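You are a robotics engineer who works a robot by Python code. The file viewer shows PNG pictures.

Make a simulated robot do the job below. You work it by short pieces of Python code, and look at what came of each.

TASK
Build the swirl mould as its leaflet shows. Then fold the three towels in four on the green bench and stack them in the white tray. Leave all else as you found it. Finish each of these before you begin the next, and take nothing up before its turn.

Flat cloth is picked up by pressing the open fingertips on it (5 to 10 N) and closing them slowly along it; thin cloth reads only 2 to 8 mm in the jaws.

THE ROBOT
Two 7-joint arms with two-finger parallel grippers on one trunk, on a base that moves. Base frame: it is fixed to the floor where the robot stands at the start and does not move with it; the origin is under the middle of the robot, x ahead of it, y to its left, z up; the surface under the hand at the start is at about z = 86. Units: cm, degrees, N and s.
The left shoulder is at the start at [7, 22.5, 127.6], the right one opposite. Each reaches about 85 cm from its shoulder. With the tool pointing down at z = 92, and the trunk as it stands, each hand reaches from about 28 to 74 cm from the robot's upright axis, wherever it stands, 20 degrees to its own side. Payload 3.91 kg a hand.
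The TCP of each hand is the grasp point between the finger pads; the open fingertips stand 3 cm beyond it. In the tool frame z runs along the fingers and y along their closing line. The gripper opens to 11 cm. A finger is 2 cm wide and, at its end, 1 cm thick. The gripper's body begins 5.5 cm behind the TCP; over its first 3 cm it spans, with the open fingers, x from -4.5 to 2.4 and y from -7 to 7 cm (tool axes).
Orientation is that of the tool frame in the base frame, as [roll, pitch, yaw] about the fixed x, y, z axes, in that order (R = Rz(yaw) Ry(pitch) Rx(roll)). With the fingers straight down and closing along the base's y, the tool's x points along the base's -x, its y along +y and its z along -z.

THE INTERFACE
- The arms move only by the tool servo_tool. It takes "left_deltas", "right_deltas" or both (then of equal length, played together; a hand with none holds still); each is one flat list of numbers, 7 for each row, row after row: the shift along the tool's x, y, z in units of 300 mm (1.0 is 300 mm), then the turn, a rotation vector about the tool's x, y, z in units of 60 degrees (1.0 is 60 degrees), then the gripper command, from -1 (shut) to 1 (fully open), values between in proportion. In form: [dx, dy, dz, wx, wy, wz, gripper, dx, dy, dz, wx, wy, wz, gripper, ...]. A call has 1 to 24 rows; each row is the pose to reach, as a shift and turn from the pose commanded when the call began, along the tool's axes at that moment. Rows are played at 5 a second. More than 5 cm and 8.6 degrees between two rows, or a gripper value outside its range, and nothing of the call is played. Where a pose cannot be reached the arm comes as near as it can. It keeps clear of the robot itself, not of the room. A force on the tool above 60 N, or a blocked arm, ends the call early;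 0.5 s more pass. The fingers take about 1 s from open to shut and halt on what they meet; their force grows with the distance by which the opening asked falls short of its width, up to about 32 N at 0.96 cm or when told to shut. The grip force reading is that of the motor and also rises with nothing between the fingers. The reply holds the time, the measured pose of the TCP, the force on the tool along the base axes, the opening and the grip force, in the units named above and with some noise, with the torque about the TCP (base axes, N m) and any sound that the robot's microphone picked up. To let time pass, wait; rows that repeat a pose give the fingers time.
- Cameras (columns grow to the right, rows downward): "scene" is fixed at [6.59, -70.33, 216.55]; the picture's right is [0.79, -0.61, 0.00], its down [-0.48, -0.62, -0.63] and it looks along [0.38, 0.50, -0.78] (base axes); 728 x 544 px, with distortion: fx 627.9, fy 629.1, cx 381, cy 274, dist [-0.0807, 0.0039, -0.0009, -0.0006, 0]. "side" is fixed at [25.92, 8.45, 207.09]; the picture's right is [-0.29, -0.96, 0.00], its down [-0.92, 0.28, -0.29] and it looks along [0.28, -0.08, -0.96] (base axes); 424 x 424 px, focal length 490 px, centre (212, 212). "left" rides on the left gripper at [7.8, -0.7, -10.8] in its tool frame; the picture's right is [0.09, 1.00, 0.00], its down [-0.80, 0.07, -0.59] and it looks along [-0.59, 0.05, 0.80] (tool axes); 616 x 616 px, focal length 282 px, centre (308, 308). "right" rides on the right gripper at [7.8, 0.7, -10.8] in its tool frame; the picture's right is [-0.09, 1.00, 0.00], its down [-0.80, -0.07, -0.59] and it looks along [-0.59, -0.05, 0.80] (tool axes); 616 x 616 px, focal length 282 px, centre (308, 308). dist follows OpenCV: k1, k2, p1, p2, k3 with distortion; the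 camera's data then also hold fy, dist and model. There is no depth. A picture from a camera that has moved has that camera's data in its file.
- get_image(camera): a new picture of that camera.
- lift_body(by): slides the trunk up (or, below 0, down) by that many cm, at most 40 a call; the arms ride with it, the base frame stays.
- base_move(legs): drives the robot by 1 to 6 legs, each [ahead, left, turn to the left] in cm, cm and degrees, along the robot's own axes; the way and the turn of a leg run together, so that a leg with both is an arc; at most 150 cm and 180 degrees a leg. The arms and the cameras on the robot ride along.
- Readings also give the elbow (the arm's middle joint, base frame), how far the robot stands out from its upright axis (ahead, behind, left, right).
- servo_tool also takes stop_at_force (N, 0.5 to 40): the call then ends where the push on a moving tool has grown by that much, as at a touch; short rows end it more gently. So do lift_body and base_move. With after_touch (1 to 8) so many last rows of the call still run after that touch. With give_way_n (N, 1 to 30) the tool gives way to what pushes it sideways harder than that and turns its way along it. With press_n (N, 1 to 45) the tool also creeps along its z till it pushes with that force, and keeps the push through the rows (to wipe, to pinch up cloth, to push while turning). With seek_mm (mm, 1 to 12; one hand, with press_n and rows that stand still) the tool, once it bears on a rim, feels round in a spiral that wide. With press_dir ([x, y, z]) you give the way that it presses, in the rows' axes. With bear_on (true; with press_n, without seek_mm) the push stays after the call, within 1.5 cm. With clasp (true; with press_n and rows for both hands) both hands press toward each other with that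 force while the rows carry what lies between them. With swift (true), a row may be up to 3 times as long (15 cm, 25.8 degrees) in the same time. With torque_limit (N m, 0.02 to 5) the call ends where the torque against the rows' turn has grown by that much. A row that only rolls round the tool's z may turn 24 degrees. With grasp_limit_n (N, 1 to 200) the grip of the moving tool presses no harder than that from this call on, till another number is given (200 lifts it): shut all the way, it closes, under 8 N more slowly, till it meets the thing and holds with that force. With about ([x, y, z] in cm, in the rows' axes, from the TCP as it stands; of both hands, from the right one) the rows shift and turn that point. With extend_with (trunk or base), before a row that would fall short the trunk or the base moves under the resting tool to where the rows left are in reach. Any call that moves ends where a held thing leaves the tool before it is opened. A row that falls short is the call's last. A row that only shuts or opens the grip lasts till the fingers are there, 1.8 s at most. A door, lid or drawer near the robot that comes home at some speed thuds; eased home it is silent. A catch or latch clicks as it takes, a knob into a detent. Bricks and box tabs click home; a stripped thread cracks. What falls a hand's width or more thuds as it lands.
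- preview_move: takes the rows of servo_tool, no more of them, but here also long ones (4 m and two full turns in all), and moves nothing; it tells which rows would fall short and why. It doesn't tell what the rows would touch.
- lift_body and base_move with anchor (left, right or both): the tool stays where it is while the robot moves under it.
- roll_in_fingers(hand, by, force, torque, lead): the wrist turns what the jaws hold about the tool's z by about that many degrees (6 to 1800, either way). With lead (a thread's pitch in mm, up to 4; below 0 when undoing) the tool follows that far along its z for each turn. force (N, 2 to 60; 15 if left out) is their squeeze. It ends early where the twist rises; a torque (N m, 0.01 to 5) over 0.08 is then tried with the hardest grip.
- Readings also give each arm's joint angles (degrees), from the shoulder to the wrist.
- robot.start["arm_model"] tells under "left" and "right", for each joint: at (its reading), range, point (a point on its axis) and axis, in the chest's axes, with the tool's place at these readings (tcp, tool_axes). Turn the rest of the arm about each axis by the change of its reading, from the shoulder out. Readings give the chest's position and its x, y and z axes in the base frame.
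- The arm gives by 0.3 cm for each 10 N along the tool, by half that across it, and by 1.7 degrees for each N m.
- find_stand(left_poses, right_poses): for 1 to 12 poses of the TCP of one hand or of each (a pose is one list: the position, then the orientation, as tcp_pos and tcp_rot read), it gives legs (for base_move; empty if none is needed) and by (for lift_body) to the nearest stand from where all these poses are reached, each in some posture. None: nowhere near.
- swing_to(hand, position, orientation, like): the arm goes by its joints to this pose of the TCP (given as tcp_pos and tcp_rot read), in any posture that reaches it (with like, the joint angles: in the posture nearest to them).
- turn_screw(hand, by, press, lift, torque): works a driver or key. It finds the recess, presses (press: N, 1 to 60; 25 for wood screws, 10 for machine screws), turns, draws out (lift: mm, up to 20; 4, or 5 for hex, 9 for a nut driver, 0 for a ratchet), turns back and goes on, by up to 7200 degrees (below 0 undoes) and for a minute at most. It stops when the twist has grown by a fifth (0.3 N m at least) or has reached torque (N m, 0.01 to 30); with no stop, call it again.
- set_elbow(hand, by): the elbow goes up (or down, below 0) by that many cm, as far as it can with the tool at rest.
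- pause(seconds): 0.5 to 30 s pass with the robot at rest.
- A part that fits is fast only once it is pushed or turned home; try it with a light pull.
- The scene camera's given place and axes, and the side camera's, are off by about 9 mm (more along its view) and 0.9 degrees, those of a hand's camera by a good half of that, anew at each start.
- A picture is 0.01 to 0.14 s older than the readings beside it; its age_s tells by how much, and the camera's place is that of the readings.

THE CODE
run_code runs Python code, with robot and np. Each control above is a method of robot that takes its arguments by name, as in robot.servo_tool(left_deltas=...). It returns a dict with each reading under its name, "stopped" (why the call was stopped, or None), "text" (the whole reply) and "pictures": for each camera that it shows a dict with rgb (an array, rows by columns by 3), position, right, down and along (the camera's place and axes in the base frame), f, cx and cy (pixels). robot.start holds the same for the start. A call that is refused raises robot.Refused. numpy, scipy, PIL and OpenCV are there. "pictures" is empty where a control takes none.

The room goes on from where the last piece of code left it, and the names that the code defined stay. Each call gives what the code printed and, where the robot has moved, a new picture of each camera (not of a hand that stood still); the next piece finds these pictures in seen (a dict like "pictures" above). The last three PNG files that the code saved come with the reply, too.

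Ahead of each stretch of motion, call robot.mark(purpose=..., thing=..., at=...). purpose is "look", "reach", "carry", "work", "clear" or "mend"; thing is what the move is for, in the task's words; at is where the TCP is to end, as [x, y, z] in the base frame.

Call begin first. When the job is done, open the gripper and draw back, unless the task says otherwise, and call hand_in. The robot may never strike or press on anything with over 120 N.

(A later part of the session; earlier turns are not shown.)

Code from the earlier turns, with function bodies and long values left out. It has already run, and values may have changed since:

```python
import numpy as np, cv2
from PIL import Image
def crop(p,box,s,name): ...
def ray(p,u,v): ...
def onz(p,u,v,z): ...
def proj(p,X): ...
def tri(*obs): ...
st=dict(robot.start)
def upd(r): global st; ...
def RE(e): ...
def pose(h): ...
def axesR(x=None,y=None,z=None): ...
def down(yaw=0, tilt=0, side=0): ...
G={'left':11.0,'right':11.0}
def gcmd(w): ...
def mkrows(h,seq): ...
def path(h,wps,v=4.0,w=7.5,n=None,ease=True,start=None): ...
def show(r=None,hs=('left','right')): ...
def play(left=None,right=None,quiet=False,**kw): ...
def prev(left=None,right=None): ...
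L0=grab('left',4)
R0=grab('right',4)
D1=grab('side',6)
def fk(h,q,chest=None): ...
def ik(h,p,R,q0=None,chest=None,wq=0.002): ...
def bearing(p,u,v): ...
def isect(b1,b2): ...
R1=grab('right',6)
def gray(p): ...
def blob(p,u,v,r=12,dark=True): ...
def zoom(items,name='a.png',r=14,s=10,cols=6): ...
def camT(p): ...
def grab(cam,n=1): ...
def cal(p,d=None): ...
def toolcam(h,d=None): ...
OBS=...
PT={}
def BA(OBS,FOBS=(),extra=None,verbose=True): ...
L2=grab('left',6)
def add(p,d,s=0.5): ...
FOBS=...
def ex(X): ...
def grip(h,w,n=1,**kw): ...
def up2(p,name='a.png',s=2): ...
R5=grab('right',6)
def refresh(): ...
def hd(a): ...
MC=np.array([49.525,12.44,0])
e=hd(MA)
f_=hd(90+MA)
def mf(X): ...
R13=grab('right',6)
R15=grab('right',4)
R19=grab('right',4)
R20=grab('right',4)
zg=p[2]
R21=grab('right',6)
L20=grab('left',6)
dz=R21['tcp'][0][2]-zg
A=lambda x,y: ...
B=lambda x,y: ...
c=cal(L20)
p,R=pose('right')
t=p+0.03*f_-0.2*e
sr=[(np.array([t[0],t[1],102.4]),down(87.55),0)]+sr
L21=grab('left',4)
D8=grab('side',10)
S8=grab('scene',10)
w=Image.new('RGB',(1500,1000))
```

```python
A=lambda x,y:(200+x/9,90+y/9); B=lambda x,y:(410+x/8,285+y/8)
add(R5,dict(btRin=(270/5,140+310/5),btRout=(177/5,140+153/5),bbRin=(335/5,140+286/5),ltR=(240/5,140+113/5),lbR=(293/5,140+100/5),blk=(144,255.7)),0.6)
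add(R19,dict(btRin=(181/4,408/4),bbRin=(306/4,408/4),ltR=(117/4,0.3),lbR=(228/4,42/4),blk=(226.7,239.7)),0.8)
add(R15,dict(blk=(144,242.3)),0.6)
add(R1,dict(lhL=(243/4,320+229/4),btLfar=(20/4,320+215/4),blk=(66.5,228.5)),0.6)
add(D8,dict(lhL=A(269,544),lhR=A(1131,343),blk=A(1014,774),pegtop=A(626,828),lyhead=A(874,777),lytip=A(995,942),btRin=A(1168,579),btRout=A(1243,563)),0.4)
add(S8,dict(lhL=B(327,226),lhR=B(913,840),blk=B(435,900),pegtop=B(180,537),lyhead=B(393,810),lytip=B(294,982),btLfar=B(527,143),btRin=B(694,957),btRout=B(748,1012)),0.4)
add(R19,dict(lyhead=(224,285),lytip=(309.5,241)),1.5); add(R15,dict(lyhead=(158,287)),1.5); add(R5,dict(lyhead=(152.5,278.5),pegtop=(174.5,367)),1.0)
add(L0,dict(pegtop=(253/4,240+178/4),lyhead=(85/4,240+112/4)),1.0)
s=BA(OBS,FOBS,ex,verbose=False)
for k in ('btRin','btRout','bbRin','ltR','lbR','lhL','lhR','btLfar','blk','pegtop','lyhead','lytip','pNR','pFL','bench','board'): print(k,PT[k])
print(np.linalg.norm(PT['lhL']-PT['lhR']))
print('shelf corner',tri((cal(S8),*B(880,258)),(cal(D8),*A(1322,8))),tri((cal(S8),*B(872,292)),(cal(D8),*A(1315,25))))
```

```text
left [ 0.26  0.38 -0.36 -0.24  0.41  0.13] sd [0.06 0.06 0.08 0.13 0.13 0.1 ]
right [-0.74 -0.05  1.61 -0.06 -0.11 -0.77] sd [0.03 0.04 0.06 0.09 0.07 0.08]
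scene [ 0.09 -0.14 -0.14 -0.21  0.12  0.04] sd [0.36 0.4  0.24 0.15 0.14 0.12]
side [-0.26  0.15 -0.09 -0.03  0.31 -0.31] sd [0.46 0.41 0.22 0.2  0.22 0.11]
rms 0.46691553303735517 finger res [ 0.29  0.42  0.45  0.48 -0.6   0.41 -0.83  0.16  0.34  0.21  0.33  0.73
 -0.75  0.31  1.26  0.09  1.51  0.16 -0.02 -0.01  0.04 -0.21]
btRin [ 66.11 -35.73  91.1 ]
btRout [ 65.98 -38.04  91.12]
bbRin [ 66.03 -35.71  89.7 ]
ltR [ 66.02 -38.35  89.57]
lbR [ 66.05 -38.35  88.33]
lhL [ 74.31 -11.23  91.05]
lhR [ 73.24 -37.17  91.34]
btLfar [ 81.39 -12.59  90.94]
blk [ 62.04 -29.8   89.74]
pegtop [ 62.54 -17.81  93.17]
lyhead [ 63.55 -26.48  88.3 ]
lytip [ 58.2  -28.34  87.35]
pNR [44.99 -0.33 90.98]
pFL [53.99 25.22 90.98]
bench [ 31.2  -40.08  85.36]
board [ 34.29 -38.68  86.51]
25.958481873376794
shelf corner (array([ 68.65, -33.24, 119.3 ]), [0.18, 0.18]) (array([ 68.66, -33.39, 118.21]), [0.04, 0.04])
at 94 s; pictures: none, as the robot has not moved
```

```python
def chest_at(dx,dy,dz=0): return (np.array(st['chest position'])+[dx,dy,dz],np.array(st['chest axes']).T)
TH=28
def lidpose(hole,ztop,ang,back=3.0):
    ee=hd(ang); R=down(180+ang,-TH); z=R.as_matrix()[:,2]
    tip=np.array([hole[0],hole[1],0])-back*ee; tip[2]=ztop+0.1+np.sin(np.radians(TH))
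    return tip-3*z,R
WL=MC+0.12*e+12.96*f_; WR=MC+0.02*e-12.87*f_
print(WL,WR,lidpose(PT['lhL'],89.65,-2.3)[0],lidpose(PT['lhL'],89.65,-2.3)[1].as_matrix())
for dx,dy in ((0,-8),(0,-12),(3,-12),(0,-16)):
    print('stand',dx,dy)
    for h,hole,zt in (('left',PT['lhL'],89.65),('left',PT['lhL'],98),('left',WL,96.6),('right',PT['lhR'],89.65),('right',WR,96.6)):
        p,R=lidpose(hole,zt,-2.3)
        q,er,pts=ik(h,p,R,[105,20,-120,85,-50,20,0],chest_at(dx,dy)); print('  ',h,p,q,er,pts[3],pts[4])
print('tripod foot',tri((cal(D1),307,322),(cal(R0),168,172)))
```

```text
[50.15 25.39  0.  ] [49.04 -0.42  0.  ] [ 69.91 -11.06  92.87] [[ 0.88 -0.04  0.47]
 [-0.04 -1.   -0.02]
 [ 0.47  0.   -0.88]]
stand 0 -8
   left [ 69.91 -11.06  92.87] [  92.2  -17.5 -144.6   37.3  -39.9   16.   -17.4] 0.0 [ 35.3   4.8 127. ] [ 55.8 -11.1 115.1]
   left [ 69.91 -11.06 101.22] [ 104.   -14.3 -138.9   46.3  -45.    18.2  -17.9] 0.0 [ 35.3   6.3 133. ] [ 55.7 -11.2 123.2]
   left [45.75 25.56 99.82] [ 112.3   83.9 -122.2  124.   -56.9  -19.9  -58.1] 0.0 [ 11.9  44.6 128.3] [ 34.8  28.2 123.5]
   right [ 68.84 -36.99  92.87] [ 103.1   28.4 -144.4   68.4  -28.5    5.5  -37.3] 0.0 [ 33.6 -43.3 132.3] [ 55.9 -36.  116. ]
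   right [44.64 -0.24 99.82] [ 113.9   -8.9 -117.9  100.5  -64.7   -8.5   20.6] 0.0 [ 34.3 -23.6 138.7] [ 33.2   0.6 123.6]
stand 0 -12
   left [ 69.91 -11.06  92.87] [  95.2   -9.6 -140.5   46.7  -39.5   10.7  -20.3] 0.0 [ 36.4   4.7 128.7] [ 56.4 -11.  115.5]
   left [ 69.91 -11.06 101.22] [ 106.    -6.7 -136.4   54.2  -44.6   14.   -20.3] 0.0 [ 35.9   6.1 134.3] [ 56.1 -11.1 123.6]
   left [45.75 25.56 99.82] [ 108.3   89.8 -117.   120.6  -57.   -16.9  -66.6] 0.0 [  9.1  40.9 127.2] [ 34.3  28.  123.3]
   right [ 68.84 -36.99  92.87] [ 102.9   24.5 -142.9   69.2  -30.6    3.8  -33.7] 0.0 [ 34.5 -45.4 132.4] [ 56.1 -36.2 116.1]
   right [44.64 -0.24 99.82] [ 113.1  -15.8 -117.    92.6  -65.4   -5.5   20.4] 0.0 [ 33.5 -24.1 138. ] [ 32.8   0.5 123.5]
stand 3 -12
   left [ 69.91 -11.06  92.87] [  98.4   -5.4 -136.7   58.4  -41.2    3.9  -18.2] 0.0 [ 39.7   6.8 130.5] [ 57.1 -10.7 116. ]
   left [ 69.91 -11.06 101.22] [ 108.7   -2.6 -132.7   64.8  -46.6    8.1  -17.9] 0.0 [ 38.8   8.1 135.9] [ 56.6 -10.8 124.1]
   left [45.75 25.56 99.82] [ 104.    95.9 -112.3  126.   -58.2  -18.3  -67.8] 0.0 [  9.   41.  126.4] [ 34.4  28.2 123.3]
   right [ 68.84 -36.99  92.87] [ 105.7   28.6 -142.9   78.2  -31.3   -1.2  -33.1] 0.0 [ 36.4 -47.4 133.5] [ 56.5 -36.6 116.3]
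   right [44.64 -0.24 99.82] [ 113.9  -16.8 -115.2   97.1  -67.4   -6.4   25.6] 0.0 [ 36.2 -23.6 138.3] [ 32.9   0.6 123.5]
stand 0 -16
   left [ 69.91 -11.06  92.87] [  97.2   -2.8 -139.2   53.5  -38.1    7.8  -22.6] 0.0 [ 36.9   4.2 129.8] [ 56.7 -10.9 115.8]
   left [ 69.91 -11.06 101.22] [ 107.6   -0.  -135.7   60.3  -43.5   11.4  -22.6] 0.0 [ 36.1   5.6 135.2] [ 56.3 -11.1 123.9]
   left [45.75 25.56 99.82] [ 105.5   93.8 -113.3  116.4  -56.6  -13.4  -74. ] 0.0 [  7.1  37.  126.6] [ 33.9  27.7 123.3]
   right [ 68.84 -36.99  92.87] [ 102.3   20.2 -141.4   68.9  -32.7    2.7  -30.2] 0.0 [ 35.3 -47.2 132.3] [ 56.2 -36.3 116.1]
   right [44.64 -0.24 99.82] [ 110.3  -22.  -115.1   83.1  -68.    -4.2   18. ] 0.0 [ 32.8 -25.1 136.3] [ 32.7   0.4 123.4]
tripod foot (array([ 25.26,   4.58, 189.52]), [1.0, 1.0])
at 94 s; pictures: none, as the robot has not moved
```

```python
print('tripod',onz(cal(D1),307,322,0),onz(cal(R0),168,172,0),onz(cal(R5),333,88,0))
crop(D8,(100,110,240,240),8,'a.png'); crop(S8,(330,205,480,335),8,'b.png')
```

```text
tripod [ 29.51 -34.9    0.  ] [ 53.41 -87.02   0.  ] [ 37.94 -41.85   0.  ]
at 94 s; pictures: a.png, b.png
```

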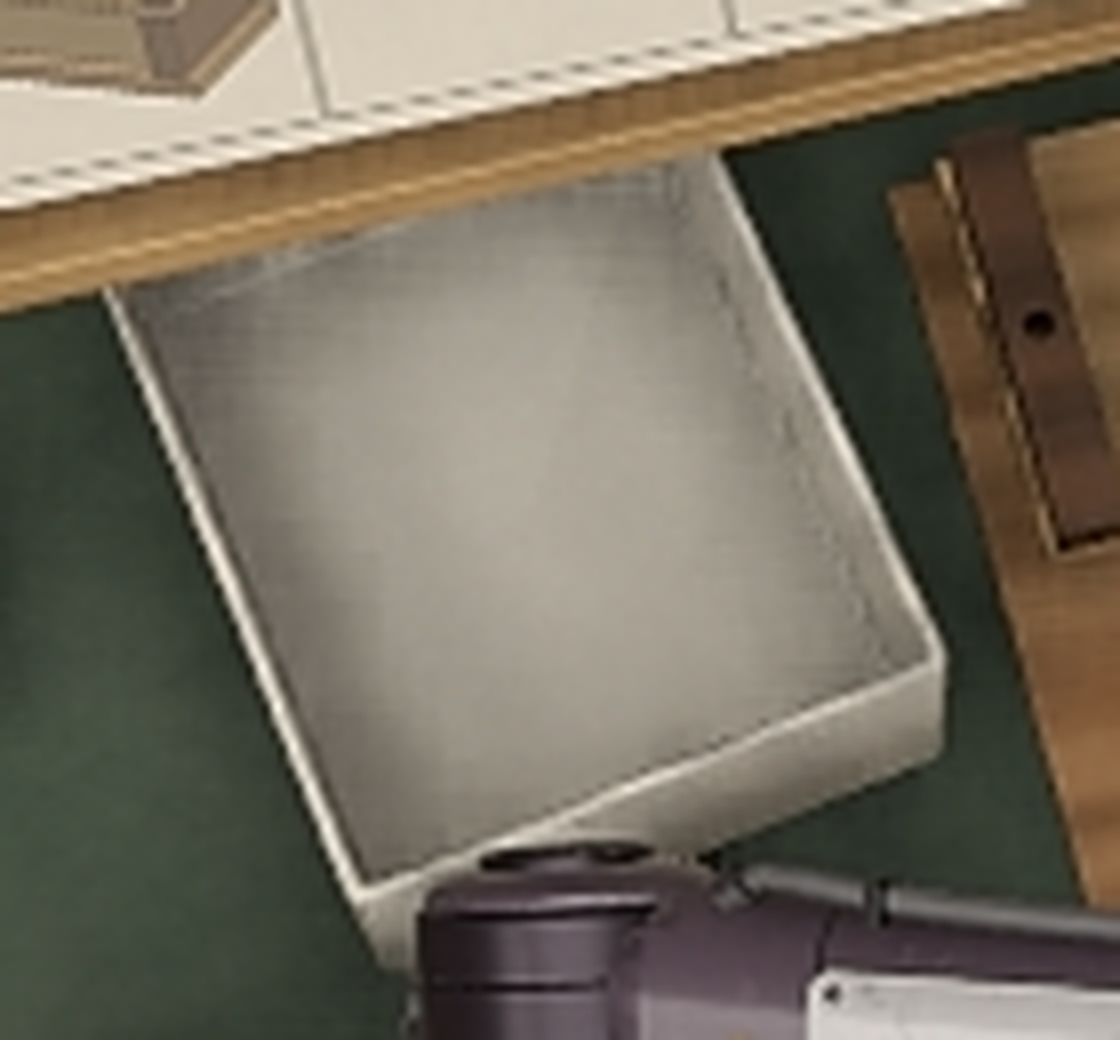

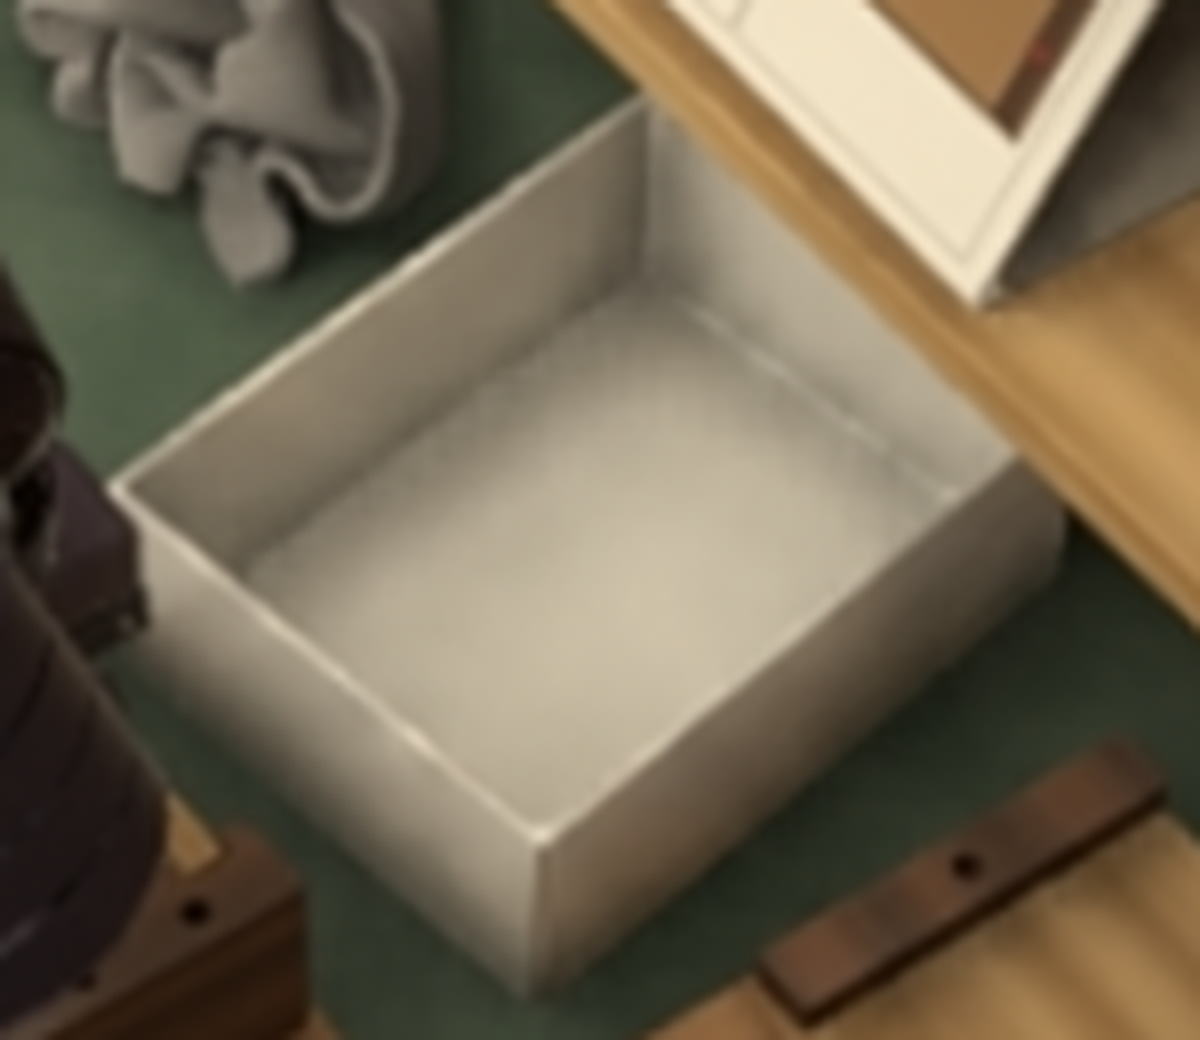

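```python
A=lambda x,y:(100+x/8,110+y/8); B=lambda x,y:(330+x/8,205+y/8)
tNR=tri((cal(D8),*A(940,655)),(cal(S8),*B(540,835))); tNL=tri((cal(D8),*A(358,897)),(cal(S8),*B(118,487)),(cal(L2),442.5,255.5),(cal(R13),247,316))
print(tNR,tNL); zt=tNL[0][2]
print('far L',onz(cal(S8),*B(648,95),zt),'R side',onz(cal(D8),*A(715,155),zt),'L2 far',onz(cal(L2),574,336,zt),'floor',tri((cal(S8),*B(645,280)),(cal(R13),61,305)))
robot.mark(purpose='clear',thing='second divider of the mould',at=[51,8.4,102])
r=grip('right',1.5)
p,R=pose('right')
r=play(right=path('right',[([p[0],p[1],99],None,1.5),([p[0]+0.5,p[1]-1,102.5],down(95),2.5)]))
robot.mark(purpose='reach',thing='lid of the mould',at=[68.8,-37,92.9])
r=upd(robot.base_move(legs=[[0,-12,0]])); show(r); print(st['robot x, y, heading'],st['chest position'])
```

```text
(array([62.98, -4.48, 95.11]), [0.11, 0.11]) (array([60.82, 14.29, 94.75]), [0.03, 0.08, 0.13, 0.1])
far L [84.88 17.19 94.75] R side [81.27 -2.54 94.75] L2 far [86.96 -1.5  94.75] floor (array([84.56, 16.57, 86.42]), [0.15, 0.15])
right p [50.93, 8.44, 94.34] rot [180.0, -0.2, -92.5] F [-0.2, -0.3, 0.8] T [0.03, 0.03, 0.11] w 1.54 gf 0.1 J [98.6, -11.2, -119.6, 63.3, -65.1, 21.0, 79.5] el [35.9, -15.0, 131.0]
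  | left_mean force: [-0.4, -0.19, 1.82]
  | right_mean force: [-0.04, -0.43, 0.79]
  | right joints allow a turn about the tool's z of: [100.0, -110.0]
right p [51.45, 7.47, 102.52] rot [-179.8, -0.2, -85.1] F [-1.7, -0.9, -0.2] T [0.12, -0.28, -0.21] w 2.53 gf 0.1 J [108.1, -7.8, -115.4, 67.9, -70.5, 26.5, 71.4] el [35.3, -16.6, 136.0]
  | right joints allow a turn about the tool's z of: [110.0, -140.0]
left p [47.06, 25.59, 101.73] rot [164.6, 0.1, -2.6] F [1.4, 0.0, 1.5] T [0.09, 0.03, -0.08] w 4.98 gf 0.0 J [121.5, 67.9, -131.0, 93.3, -72.1, 24.9, -68.3] el [18.6, 37.3, 133.1]
right p [51.51, -5.16, 102.53] rot [180.0, 0.1, -85.3] F [-1.4, -1.0, 0.8] T [0.15, -0.17, -0.17] w 2.53 gf 0.1 J [108.1, -7.7, -115.3, 67.8, -70.5, 26.7, 71.3] el [35.2, -29.2, 136.0]
[-0.08, -12.36, -0.2] [0.56, -12.18, 127.62]
at 97 s; pictures: scene, right, left, side
```

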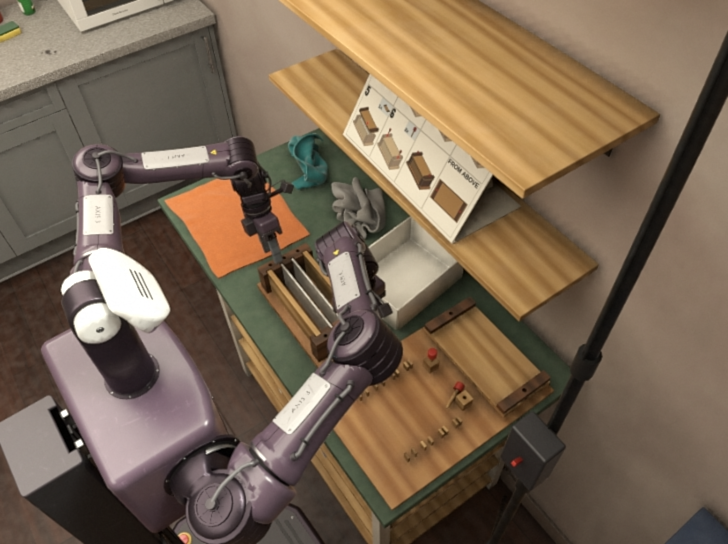

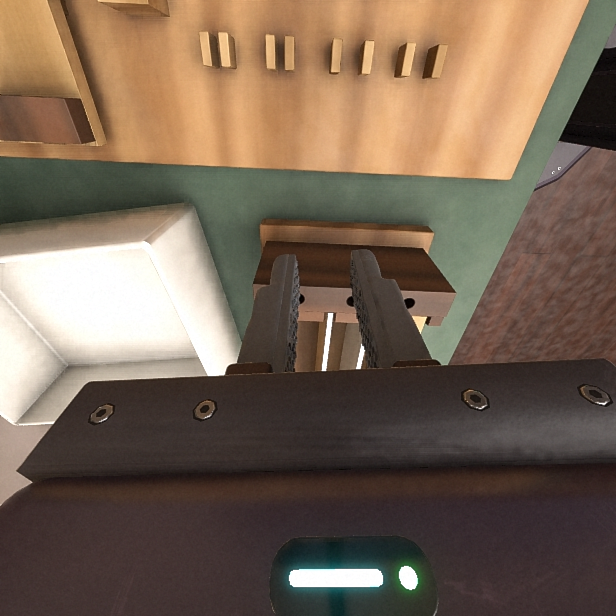

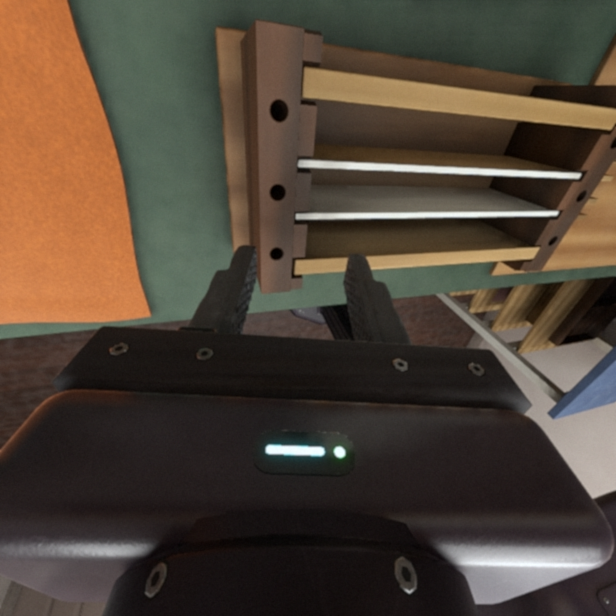

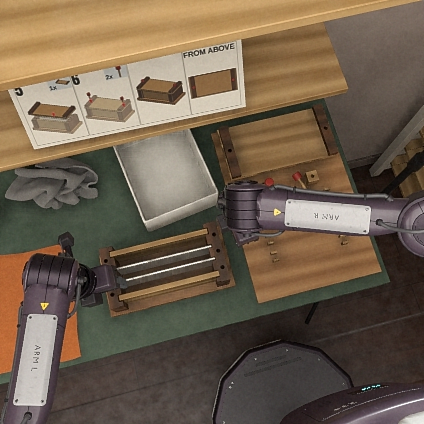

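```python
L22=grab('left',6); R23=grab('right',6)
c=cal(L22)
for uv,rr in (((279.5,111),15),((277.5,192),12),((276.5,253.5),10)):
    b=blob(L22,*uv,rr); print(mf(onz(c,b[0],b[1],95.4)))
print(proj(cal(R23),PT['boardL']),proj(cal(R23),PT['bNR']),proj(cal(R23),PT['bFR']))
pL,RL=lidpose(PT['lhL'],89.65,-2.3); pR,RR=lidpose(PT['lhR'],89.65,-2.3)
zt=RL.as_matrix()[:,2]
robot.mark(purpose='reach',thing='lid of the mould',at=pR.tolist())
sr=path('right',[([57,-24,103],down(150,-14),4.0),(pR+[-3.5,0.5,7.5],RR,4.6),(pR+[-1.2,0,3.0],RR,4.6)])
sl=path('left',[([53,10,104],down(-182.3,-10,-5)),(pL+[-5,2,9],down(-182.3,-TH),4.6),(pL+[-1.2,0,3.0],RL,4.6)],n=len(sr))
print(len(sr)); r=prev(left=sl,right=sr)
print(np.array([np.r_[a[0],b[0]] for a,b in zip(sl,sr)]))
```

```text
[ 4.1  12.97 95.4 ]
[ 0.12 12.95 95.4 ]
[-3.85 12.94 95.4 ]
[510.82 178.95] [434.68 231.9 ] [259.05 224.32]
15
every row is in reach
[[ 47.59  23.81 102.15  51.55  -6.3  102.62]
 [ 48.65  20.59 102.83  51.8   -8.46 102.76]
 [ 49.83  17.39 103.39  52.26 -10.71 102.85]
 [ 51.12  14.21 103.79  52.9  -13.05 102.92]
 [ 52.51  11.05 103.99  53.69 -15.47 102.96]
 [ 53.99   7.93 103.98  54.6  -17.96 102.99]
 [ 55.53   4.83 103.88  55.59 -20.51 103.  ]
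 [ 57.13   1.77 103.71  56.64 -23.12 103.  ]
 [ 58.83  -1.23 103.46  57.89 -26.02 102.93]
 [ 60.66  -4.15 103.1   59.64 -29.42 102.61]
 [ 62.69  -6.89 102.59  61.62 -32.68 102.06]
 [ 65.11  -9.2  101.77  63.81 -35.43 101.2 ]
 [ 67.03 -10.4   99.21  65.92 -36.68  99.72]
 [ 68.17 -10.89  96.94  67.13 -36.96  97.12]
 [ 68.71 -11.06  95.87  67.64 -36.99  95.87]]
at 97 s; pictures: scene, side
```

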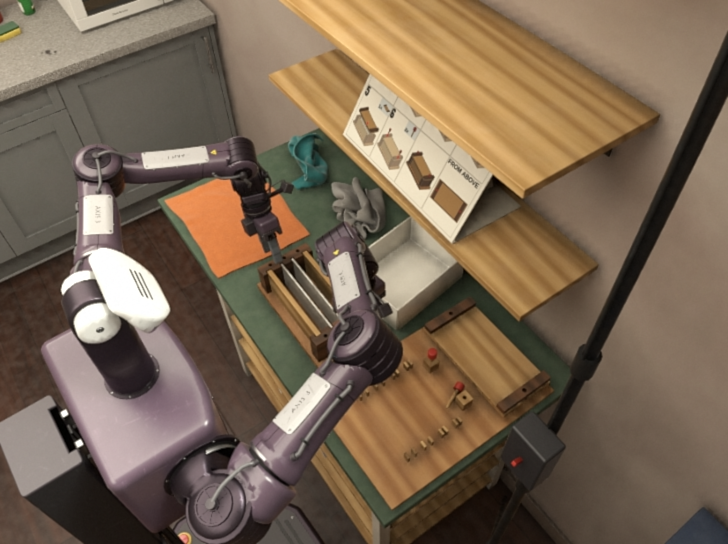

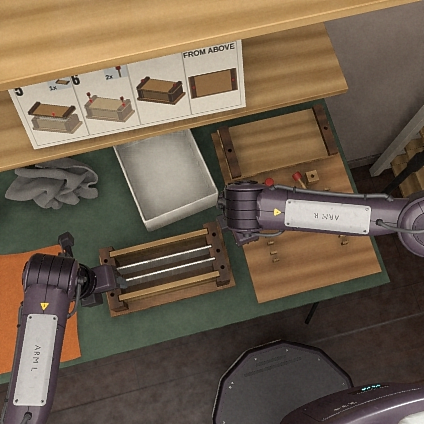

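```python
c=cal(S8)
for z in (110,115,120): print(z,[onz(c,u/2,v/2,z)[:2] for u,v in ((1057,827),(1130,892),(1097,925),(1022,855))])
bx=max(onz(c,1057/2,827/2,z)[1] for z in (112,118)); print(bx)
assert bx<-43.5
r=play(left=sl,right=sr)
L23=grab('left',6); R24=grab('right',6); up2(L23); up2(R24,'b.png')
```

```text
110 [array([ 60.43, -46.09]), array([ 61.  , -54.76]), array([ 56.36, -55.04]), array([ 55.85, -46.06])]
115 [array([ 57.91, -47.22]), array([ 58.46, -55.49]), array([ 54.03, -55.76]), array([ 53.55, -47.2 ])]
120 [array([ 55.39, -48.36]), array([ 55.91, -56.22]), array([ 51.7 , -56.48]), array([ 51.24, -48.34])]
-46.54243195769868
left p [68.78, -11.01, 95.87] rot [180.0, -27.9, -2.5] F [2.0, -0.4, 2.7] T [0.18, 0.42, 0.25] w 4.67 gf 0.1 J [96.4, 0.5, -122.6, 56.3, -50.2, -1.2, -30.5] el [37.0, 8.7, 129.8]
right p [67.7, -36.92, 95.88] rot [-179.8, -28.1, -2.2] F [-2.1, -0.7, 0.8] T [0.12, -0.21, 0.13] w 4.53 gf 0.1 J [99.9, 34.3, -123.2, 75.4, -44.9, -5.5, -44.4] el [32.4, -50.4, 130.9]
  | left joints allow a turn about the tool's z of: [160.0, -350.0]
  | right joints allow a turn about the tool's z of: [360.0, -140.0]
at 102 s; pictures: scene, right, left, side, a.png, b.png
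```

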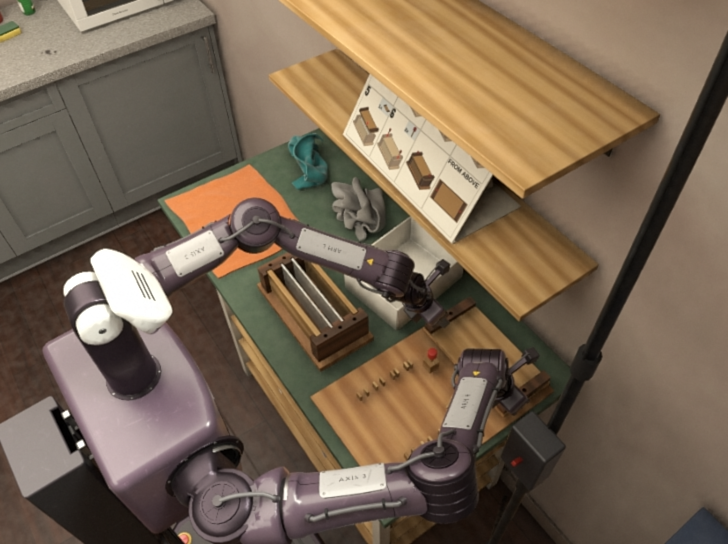

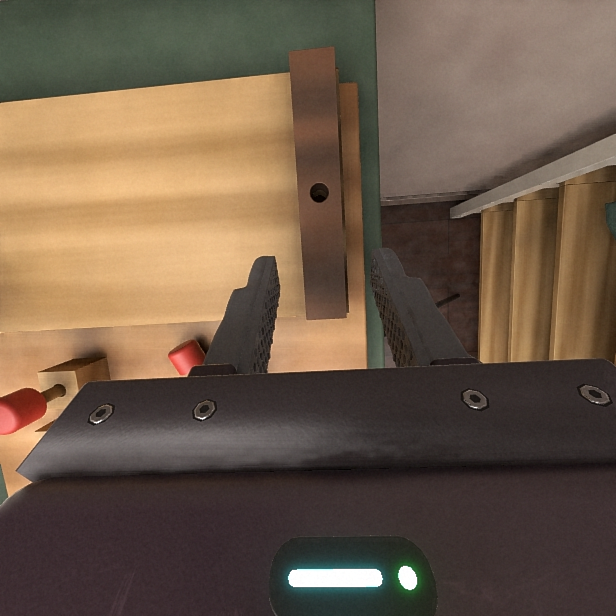

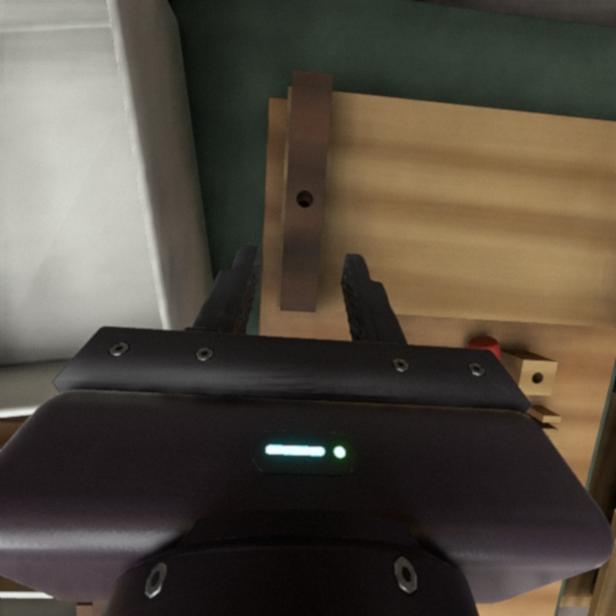

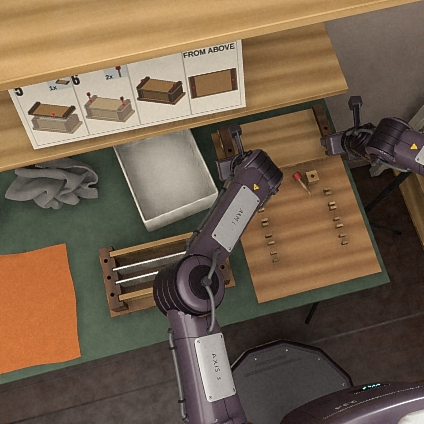

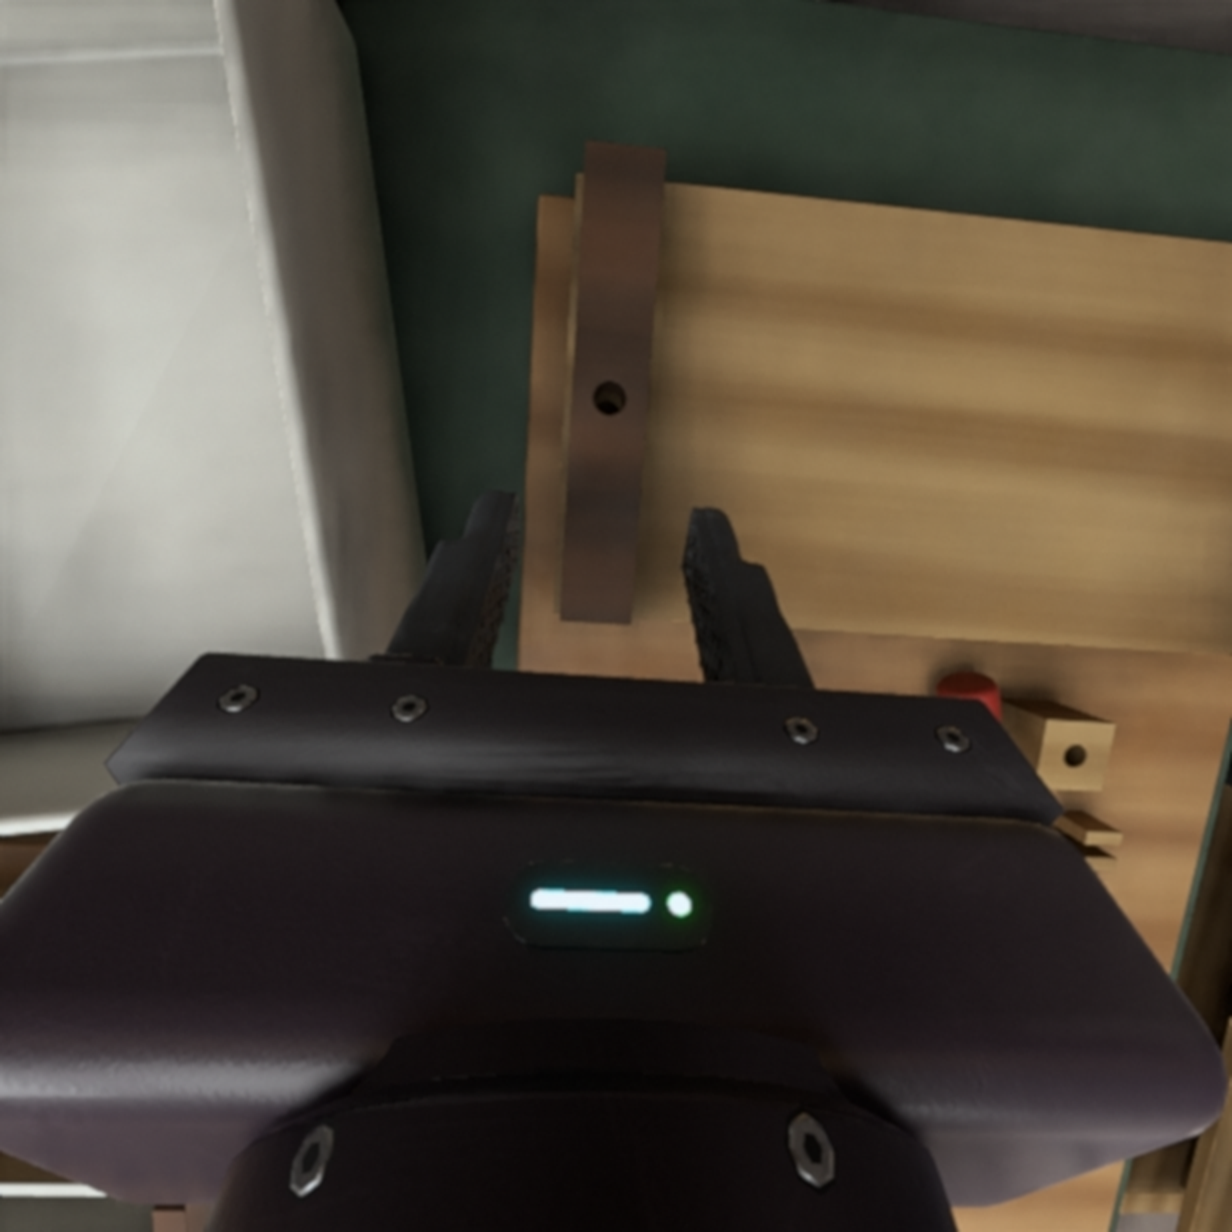

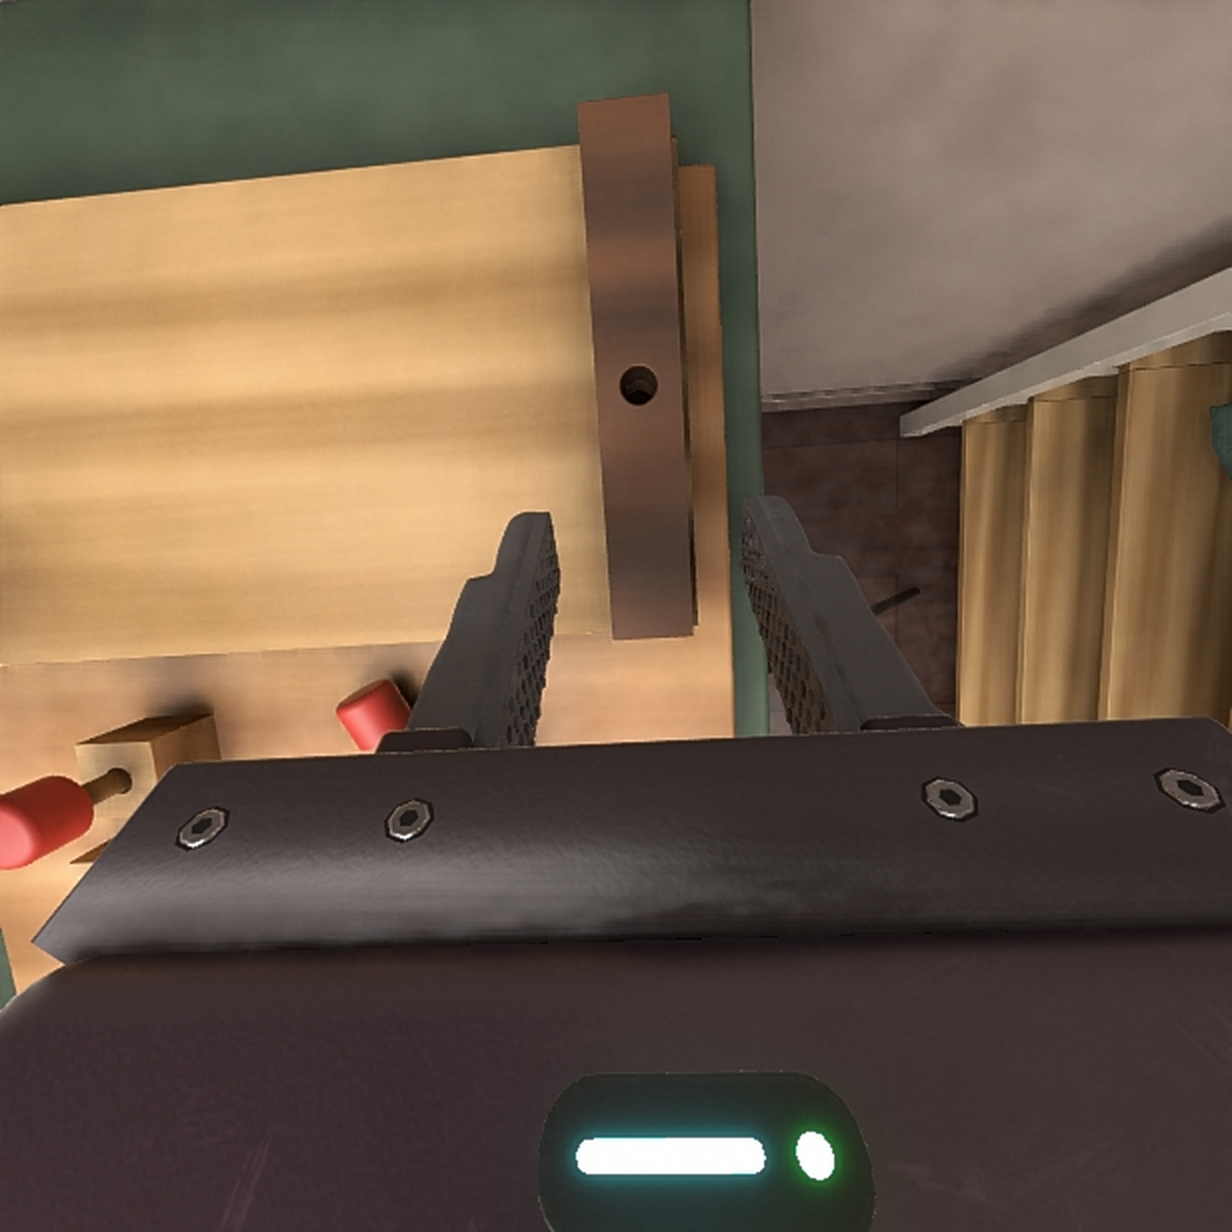

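```python
b=blob(L23,305,199,12); print(np.array(b)); add(L23,dict(lhL=b[:2],btLfar=(333.3,75),blk=(537.5,378)),0.5)
b=blob(R24,319.5,192.5,14); print(np.array(b)); add(R24,dict(lhR=b[:2],btRin=(306,319.5),btRout=(346.5,317.7)),0.5)
add(R24,dict(lidFarR=(290.3,72.5)),0.5)
s=BA(OBS,FOBS,ex,verbose=False)
for k in ('btRin','btRout','bbRin','ltR','lhL','lhR','btLfar','blk'): print(k,PT[k])
cL=cal(L23);cR=cal(R24)
for uv in ((292.5,70.5),(333.3,75),(280.5,310),(315.5,312)): print('L',onz(cL,*uv,91.1))
for uv in ((289,51),(334,46.5),(306,319.5),(346.5,317.7)): print('R',onz(cR,*uv,91.1))
print(onz(cR,290.3,72.5,89.65),onz(cL,332.5,91.3,89.65),onz(cL,288,86.5,89.65))
```

```text
[304.82 199.1   16.81  17.51]
[319.32 192.83  19.08  19.96]
left [ 0.24  0.4  -0.38 -0.28  0.44  0.14] sd [0.06 0.06 0.07 0.12 0.12 0.09]
right [-0.73 -0.03  1.57 -0.07 -0.13 -0.76] sd [0.03 0.04 0.05 0.09 0.07 0.07]
scene [ 0.1  -0.25 -0.23 -0.25  0.12  0.06] sd [0.35 0.39 0.2  0.15 0.13 0.1 ]
side [-0.2   0.17 -0.13 -0.01  0.28 -0.31] sd [0.45 0.41 0.2  0.19 0.21 0.1 ]
outlier scene btRin (496.75, 404.625) [ 0.16 -1.08]
rms 0.48604669359306063 finger res [ 0.42  0.33  0.57  0.36 -0.75  0.3  -0.95  0.02  0.39  0.12  0.38  0.6
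 -0.82  0.21  1.43 -0.08  1.66 -0.02 -0.01 -0.2   0.05 -0.42]
btRin [ 66.21 -35.73  91.04]
btRout [ 66.09 -38.08  91.03]
bbRin [ 66.11 -35.71  89.65]
ltR [ 66.09 -38.37  89.53]
lhL [ 74.28 -11.27  91.13]
lhR [ 73.2  -37.18  91.39]
btLfar [ 81.33 -12.72  91.09]
blk [ 62.1  -29.78  89.69]
L [ 81.45 -10.35  91.1 ]
L [ 81.36 -12.76  91.1 ]
L [67.25 -9.89 91.1 ]
L [ 67.17 -12.21  91.1 ]
R [ 80.46 -36.29  91.1 ]
R [ 80.35 -38.62  91.1 ]
R [ 66.24 -35.69  91.1 ]
R [ 66.12 -38.08  91.1 ]
[ 80.35 -36.18  89.65] [ 81.29 -12.91  89.65] [ 81.4  -10.06  89.65]
at 102 s; pictures: none, as the robot has not moved
```

```python
HLid=np.array([74.3,-11.29,0]); HRid=np.array([73.27,-37.17,0])
pL,RL=lidpose(HLid,89.62,-2.2); pR,RR=lidpose(HRid,89.62,-2.2)
sl=path('left',[(pL,RL,3.8)],v=0.6,ease=False,n=6); sr=path('right',[(pR,RR,3.8)],n=6,ease=False)
r=play(left=sl,right=sr,stop_at_force=7)
L24=grab('left',2); R25=grab('right',2)
r=upd(robot.servo_tool(left_deltas=[0,0,0,0,0,0,-1],right_deltas=[0,0,0,0,0,0,-1])); G['left']=G['right']=0; show(r)
L25=grab('left',6); R26=grab('right',6); crop(L25,(200,0,420,350),3,'a.png'); crop(R26,(210,0,430,380),3,'b.png')
```

```text
left p [69.9, -11.11, 92.88] rot [-179.7, -28.3, -2.2] F [0.9, -1.1, 1.0] T [0.2, 0.15, 0.14] w 3.78 gf 0.0 J [91.7, -2.7, -124.4, 48.7, -47.8, -0.7, -32.3] el [37.0, 7.0, 127.3]
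right p [68.82, -37.08, 92.91] rot [179.8, -27.8, -2.3] F [-1.8, 0.2, 0.2] T [-0.08, -0.16, -0.04] w 3.73 gf 0.0 J [95.6, 31.2, -123.6, 69.2, -42.3, -4.8, -45.6] el [33.4, -49.0, 129.1]
  | left joints allow a turn about the tool's z of: [150.0, -350.0]
  | right joints allow a turn about the tool's z of: [360.0, -140.0]
left p [69.87, -11.17, 92.88] rot [-179.6, -28.3, -2.2] F [0.8, -0.7, 1.6] T [0.33, 0.1, 0.3] w 2.37 gf 32.5 J [91.7, -2.9, -124.4, 48.5, -48.0, -0.7, -32.3] el [36.9, 6.9, 127.3]
right p [68.81, -37.06, 92.89] rot [179.8, -27.8, -2.3] F [-1.5, -0.6, 0.6] T [-0.08, -0.1, -0.01] w 2.37 gf 32.2 J [95.6, 31.2, -123.5, 69.2, -42.3, -4.7, -45.7] el [33.4, -49.0, 129.0]
  | left_mean force: [0.94, -0.92, 1.09]
  | right_mean force: [-2.0, -0.35, 0.26]
  | left joints allow a turn about the tool's z of: [150.0, -350.0]
  | right joints allow a turn about the tool's z of: [360.0, -140.0]
at 105 s; pictures: scene, right, left, side, a.png, b.png
```

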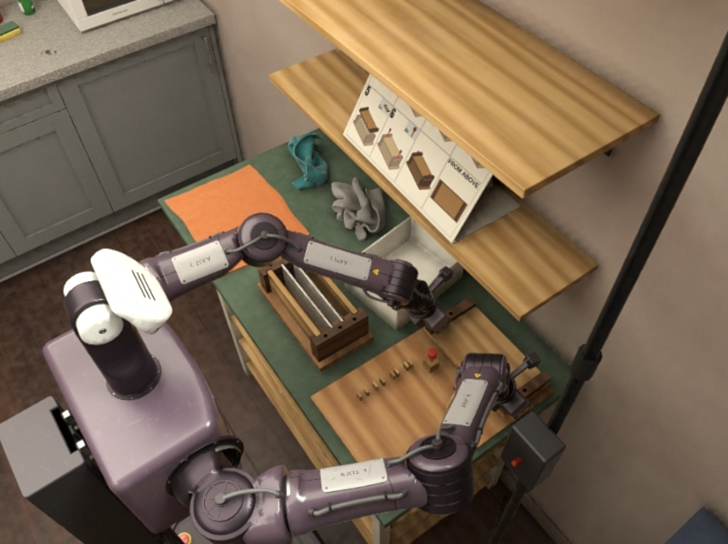

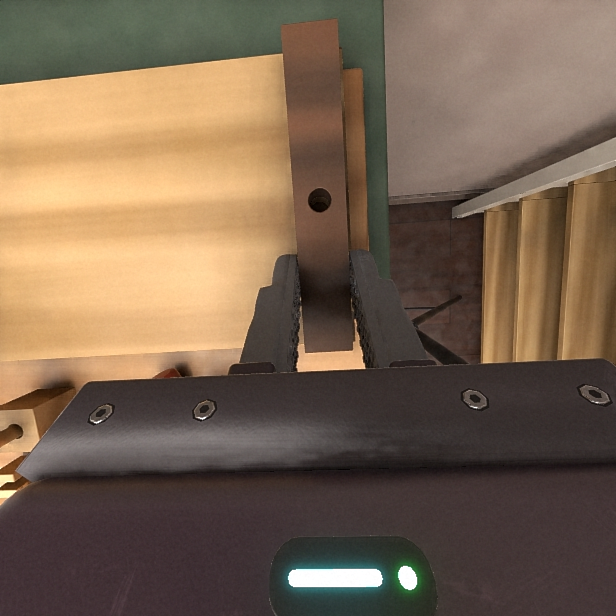

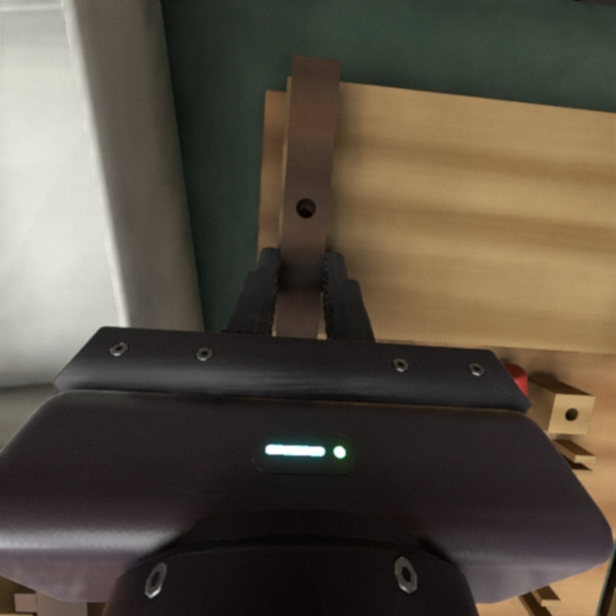

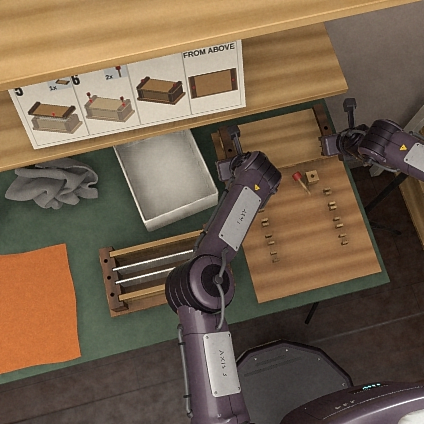

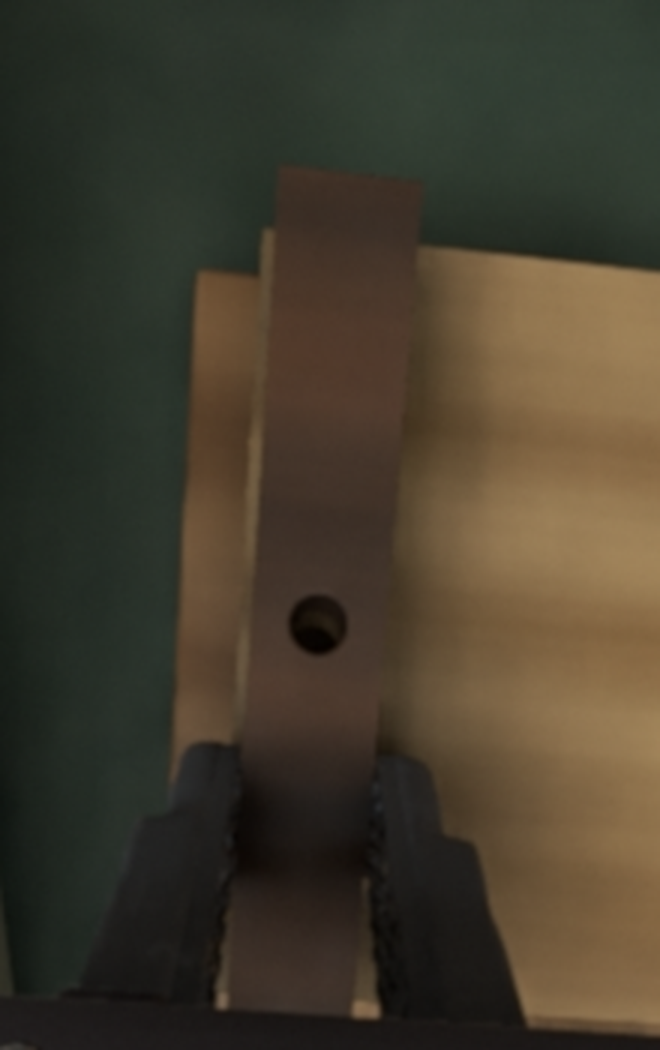

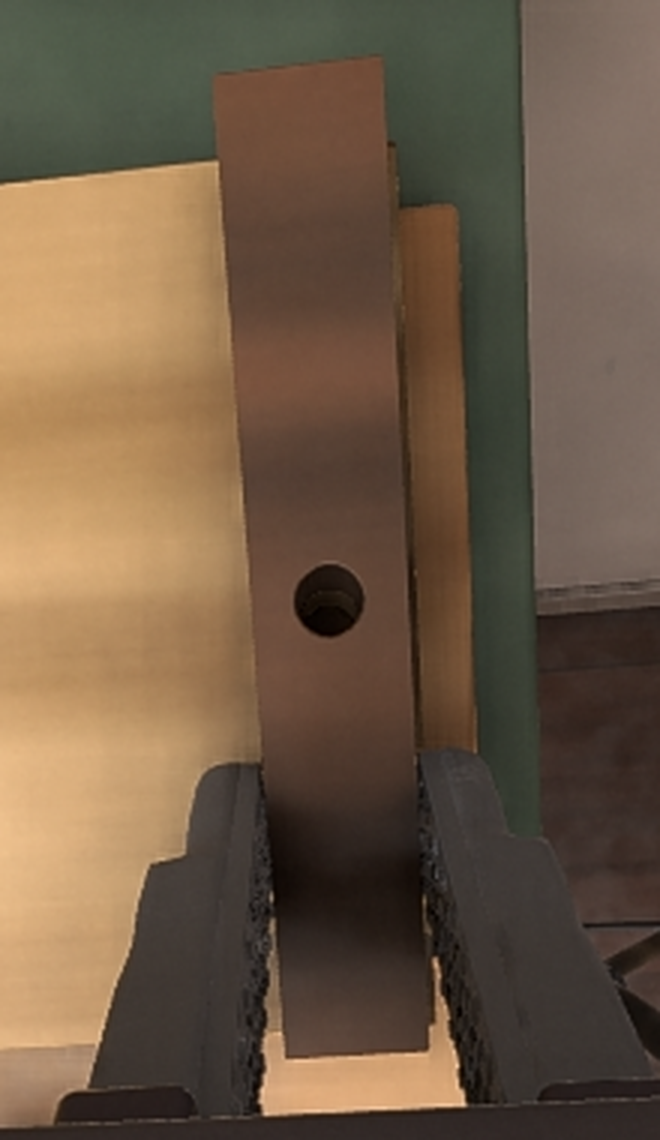

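```python
def both(wps,v=3.0,**kw):
    pl,Rl=pose('left'); pr,Rr=pose('right')
    sl=path('left',[(pl+np.array(w),None,None) for w in wps],v=v,**kw)
    sr=[(pr+(p-pl),Rr,G['right']) for p,R,w in sl]
    return sl,sr
zL0=st['left_tcp_pos'][2]; zR0=st['right_tcp_pos'][2]
dest=(WL+WR)/2-(HLid+HRid)/2; print(dest)
robot.mark(purpose='carry',thing='lid of the mould',at=(pose('right')[0]+dest+[0,0,7.05]).tolist())
sl,sr=both([[0,0,2.5],[-1.2,0,7],[-6,1.5,9.5],[-19,12,9.5],[dest[0],dest[1]-12,9.0]])
print(len(sl)); prev(left=sl,right=sr)
r=play(left=sl,right=sr)
L26=grab('left',4); R27=grab('right',4)
```

```text
[-24.19  36.71   0.  ]
17
every row is in reach
left p [45.59, 13.74, 101.79] rot [179.8, -28.0, -2.1] F [2.0, -4.0, -0.1] T [0.08, 0.33, 0.12] w 2.37 gf 32.0 J [114.9, 71.2, -121.9, 129.8, -61.4, -21.9, -38.8] el [17.8, 38.0, 131.5]
right p [44.54, -12.2, 101.78] rot [179.8, -27.6, -2.1] F [-0.6, 2.6, -1.6] T [0.08, 0.13, 0.14] w 2.37 gf 32.3 J [112.0, 7.9, -113.3, 113.4, -70.9, -14.5, 16.2] el [35.0, -37.2, 138.2]
  | left joints allow a turn about the tool's z of: [130.0, -210.0]
  | right joints allow a turn about the tool's z of: [160.0, -200.0]
at 110 s; pictures: scene, right, left, side
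```

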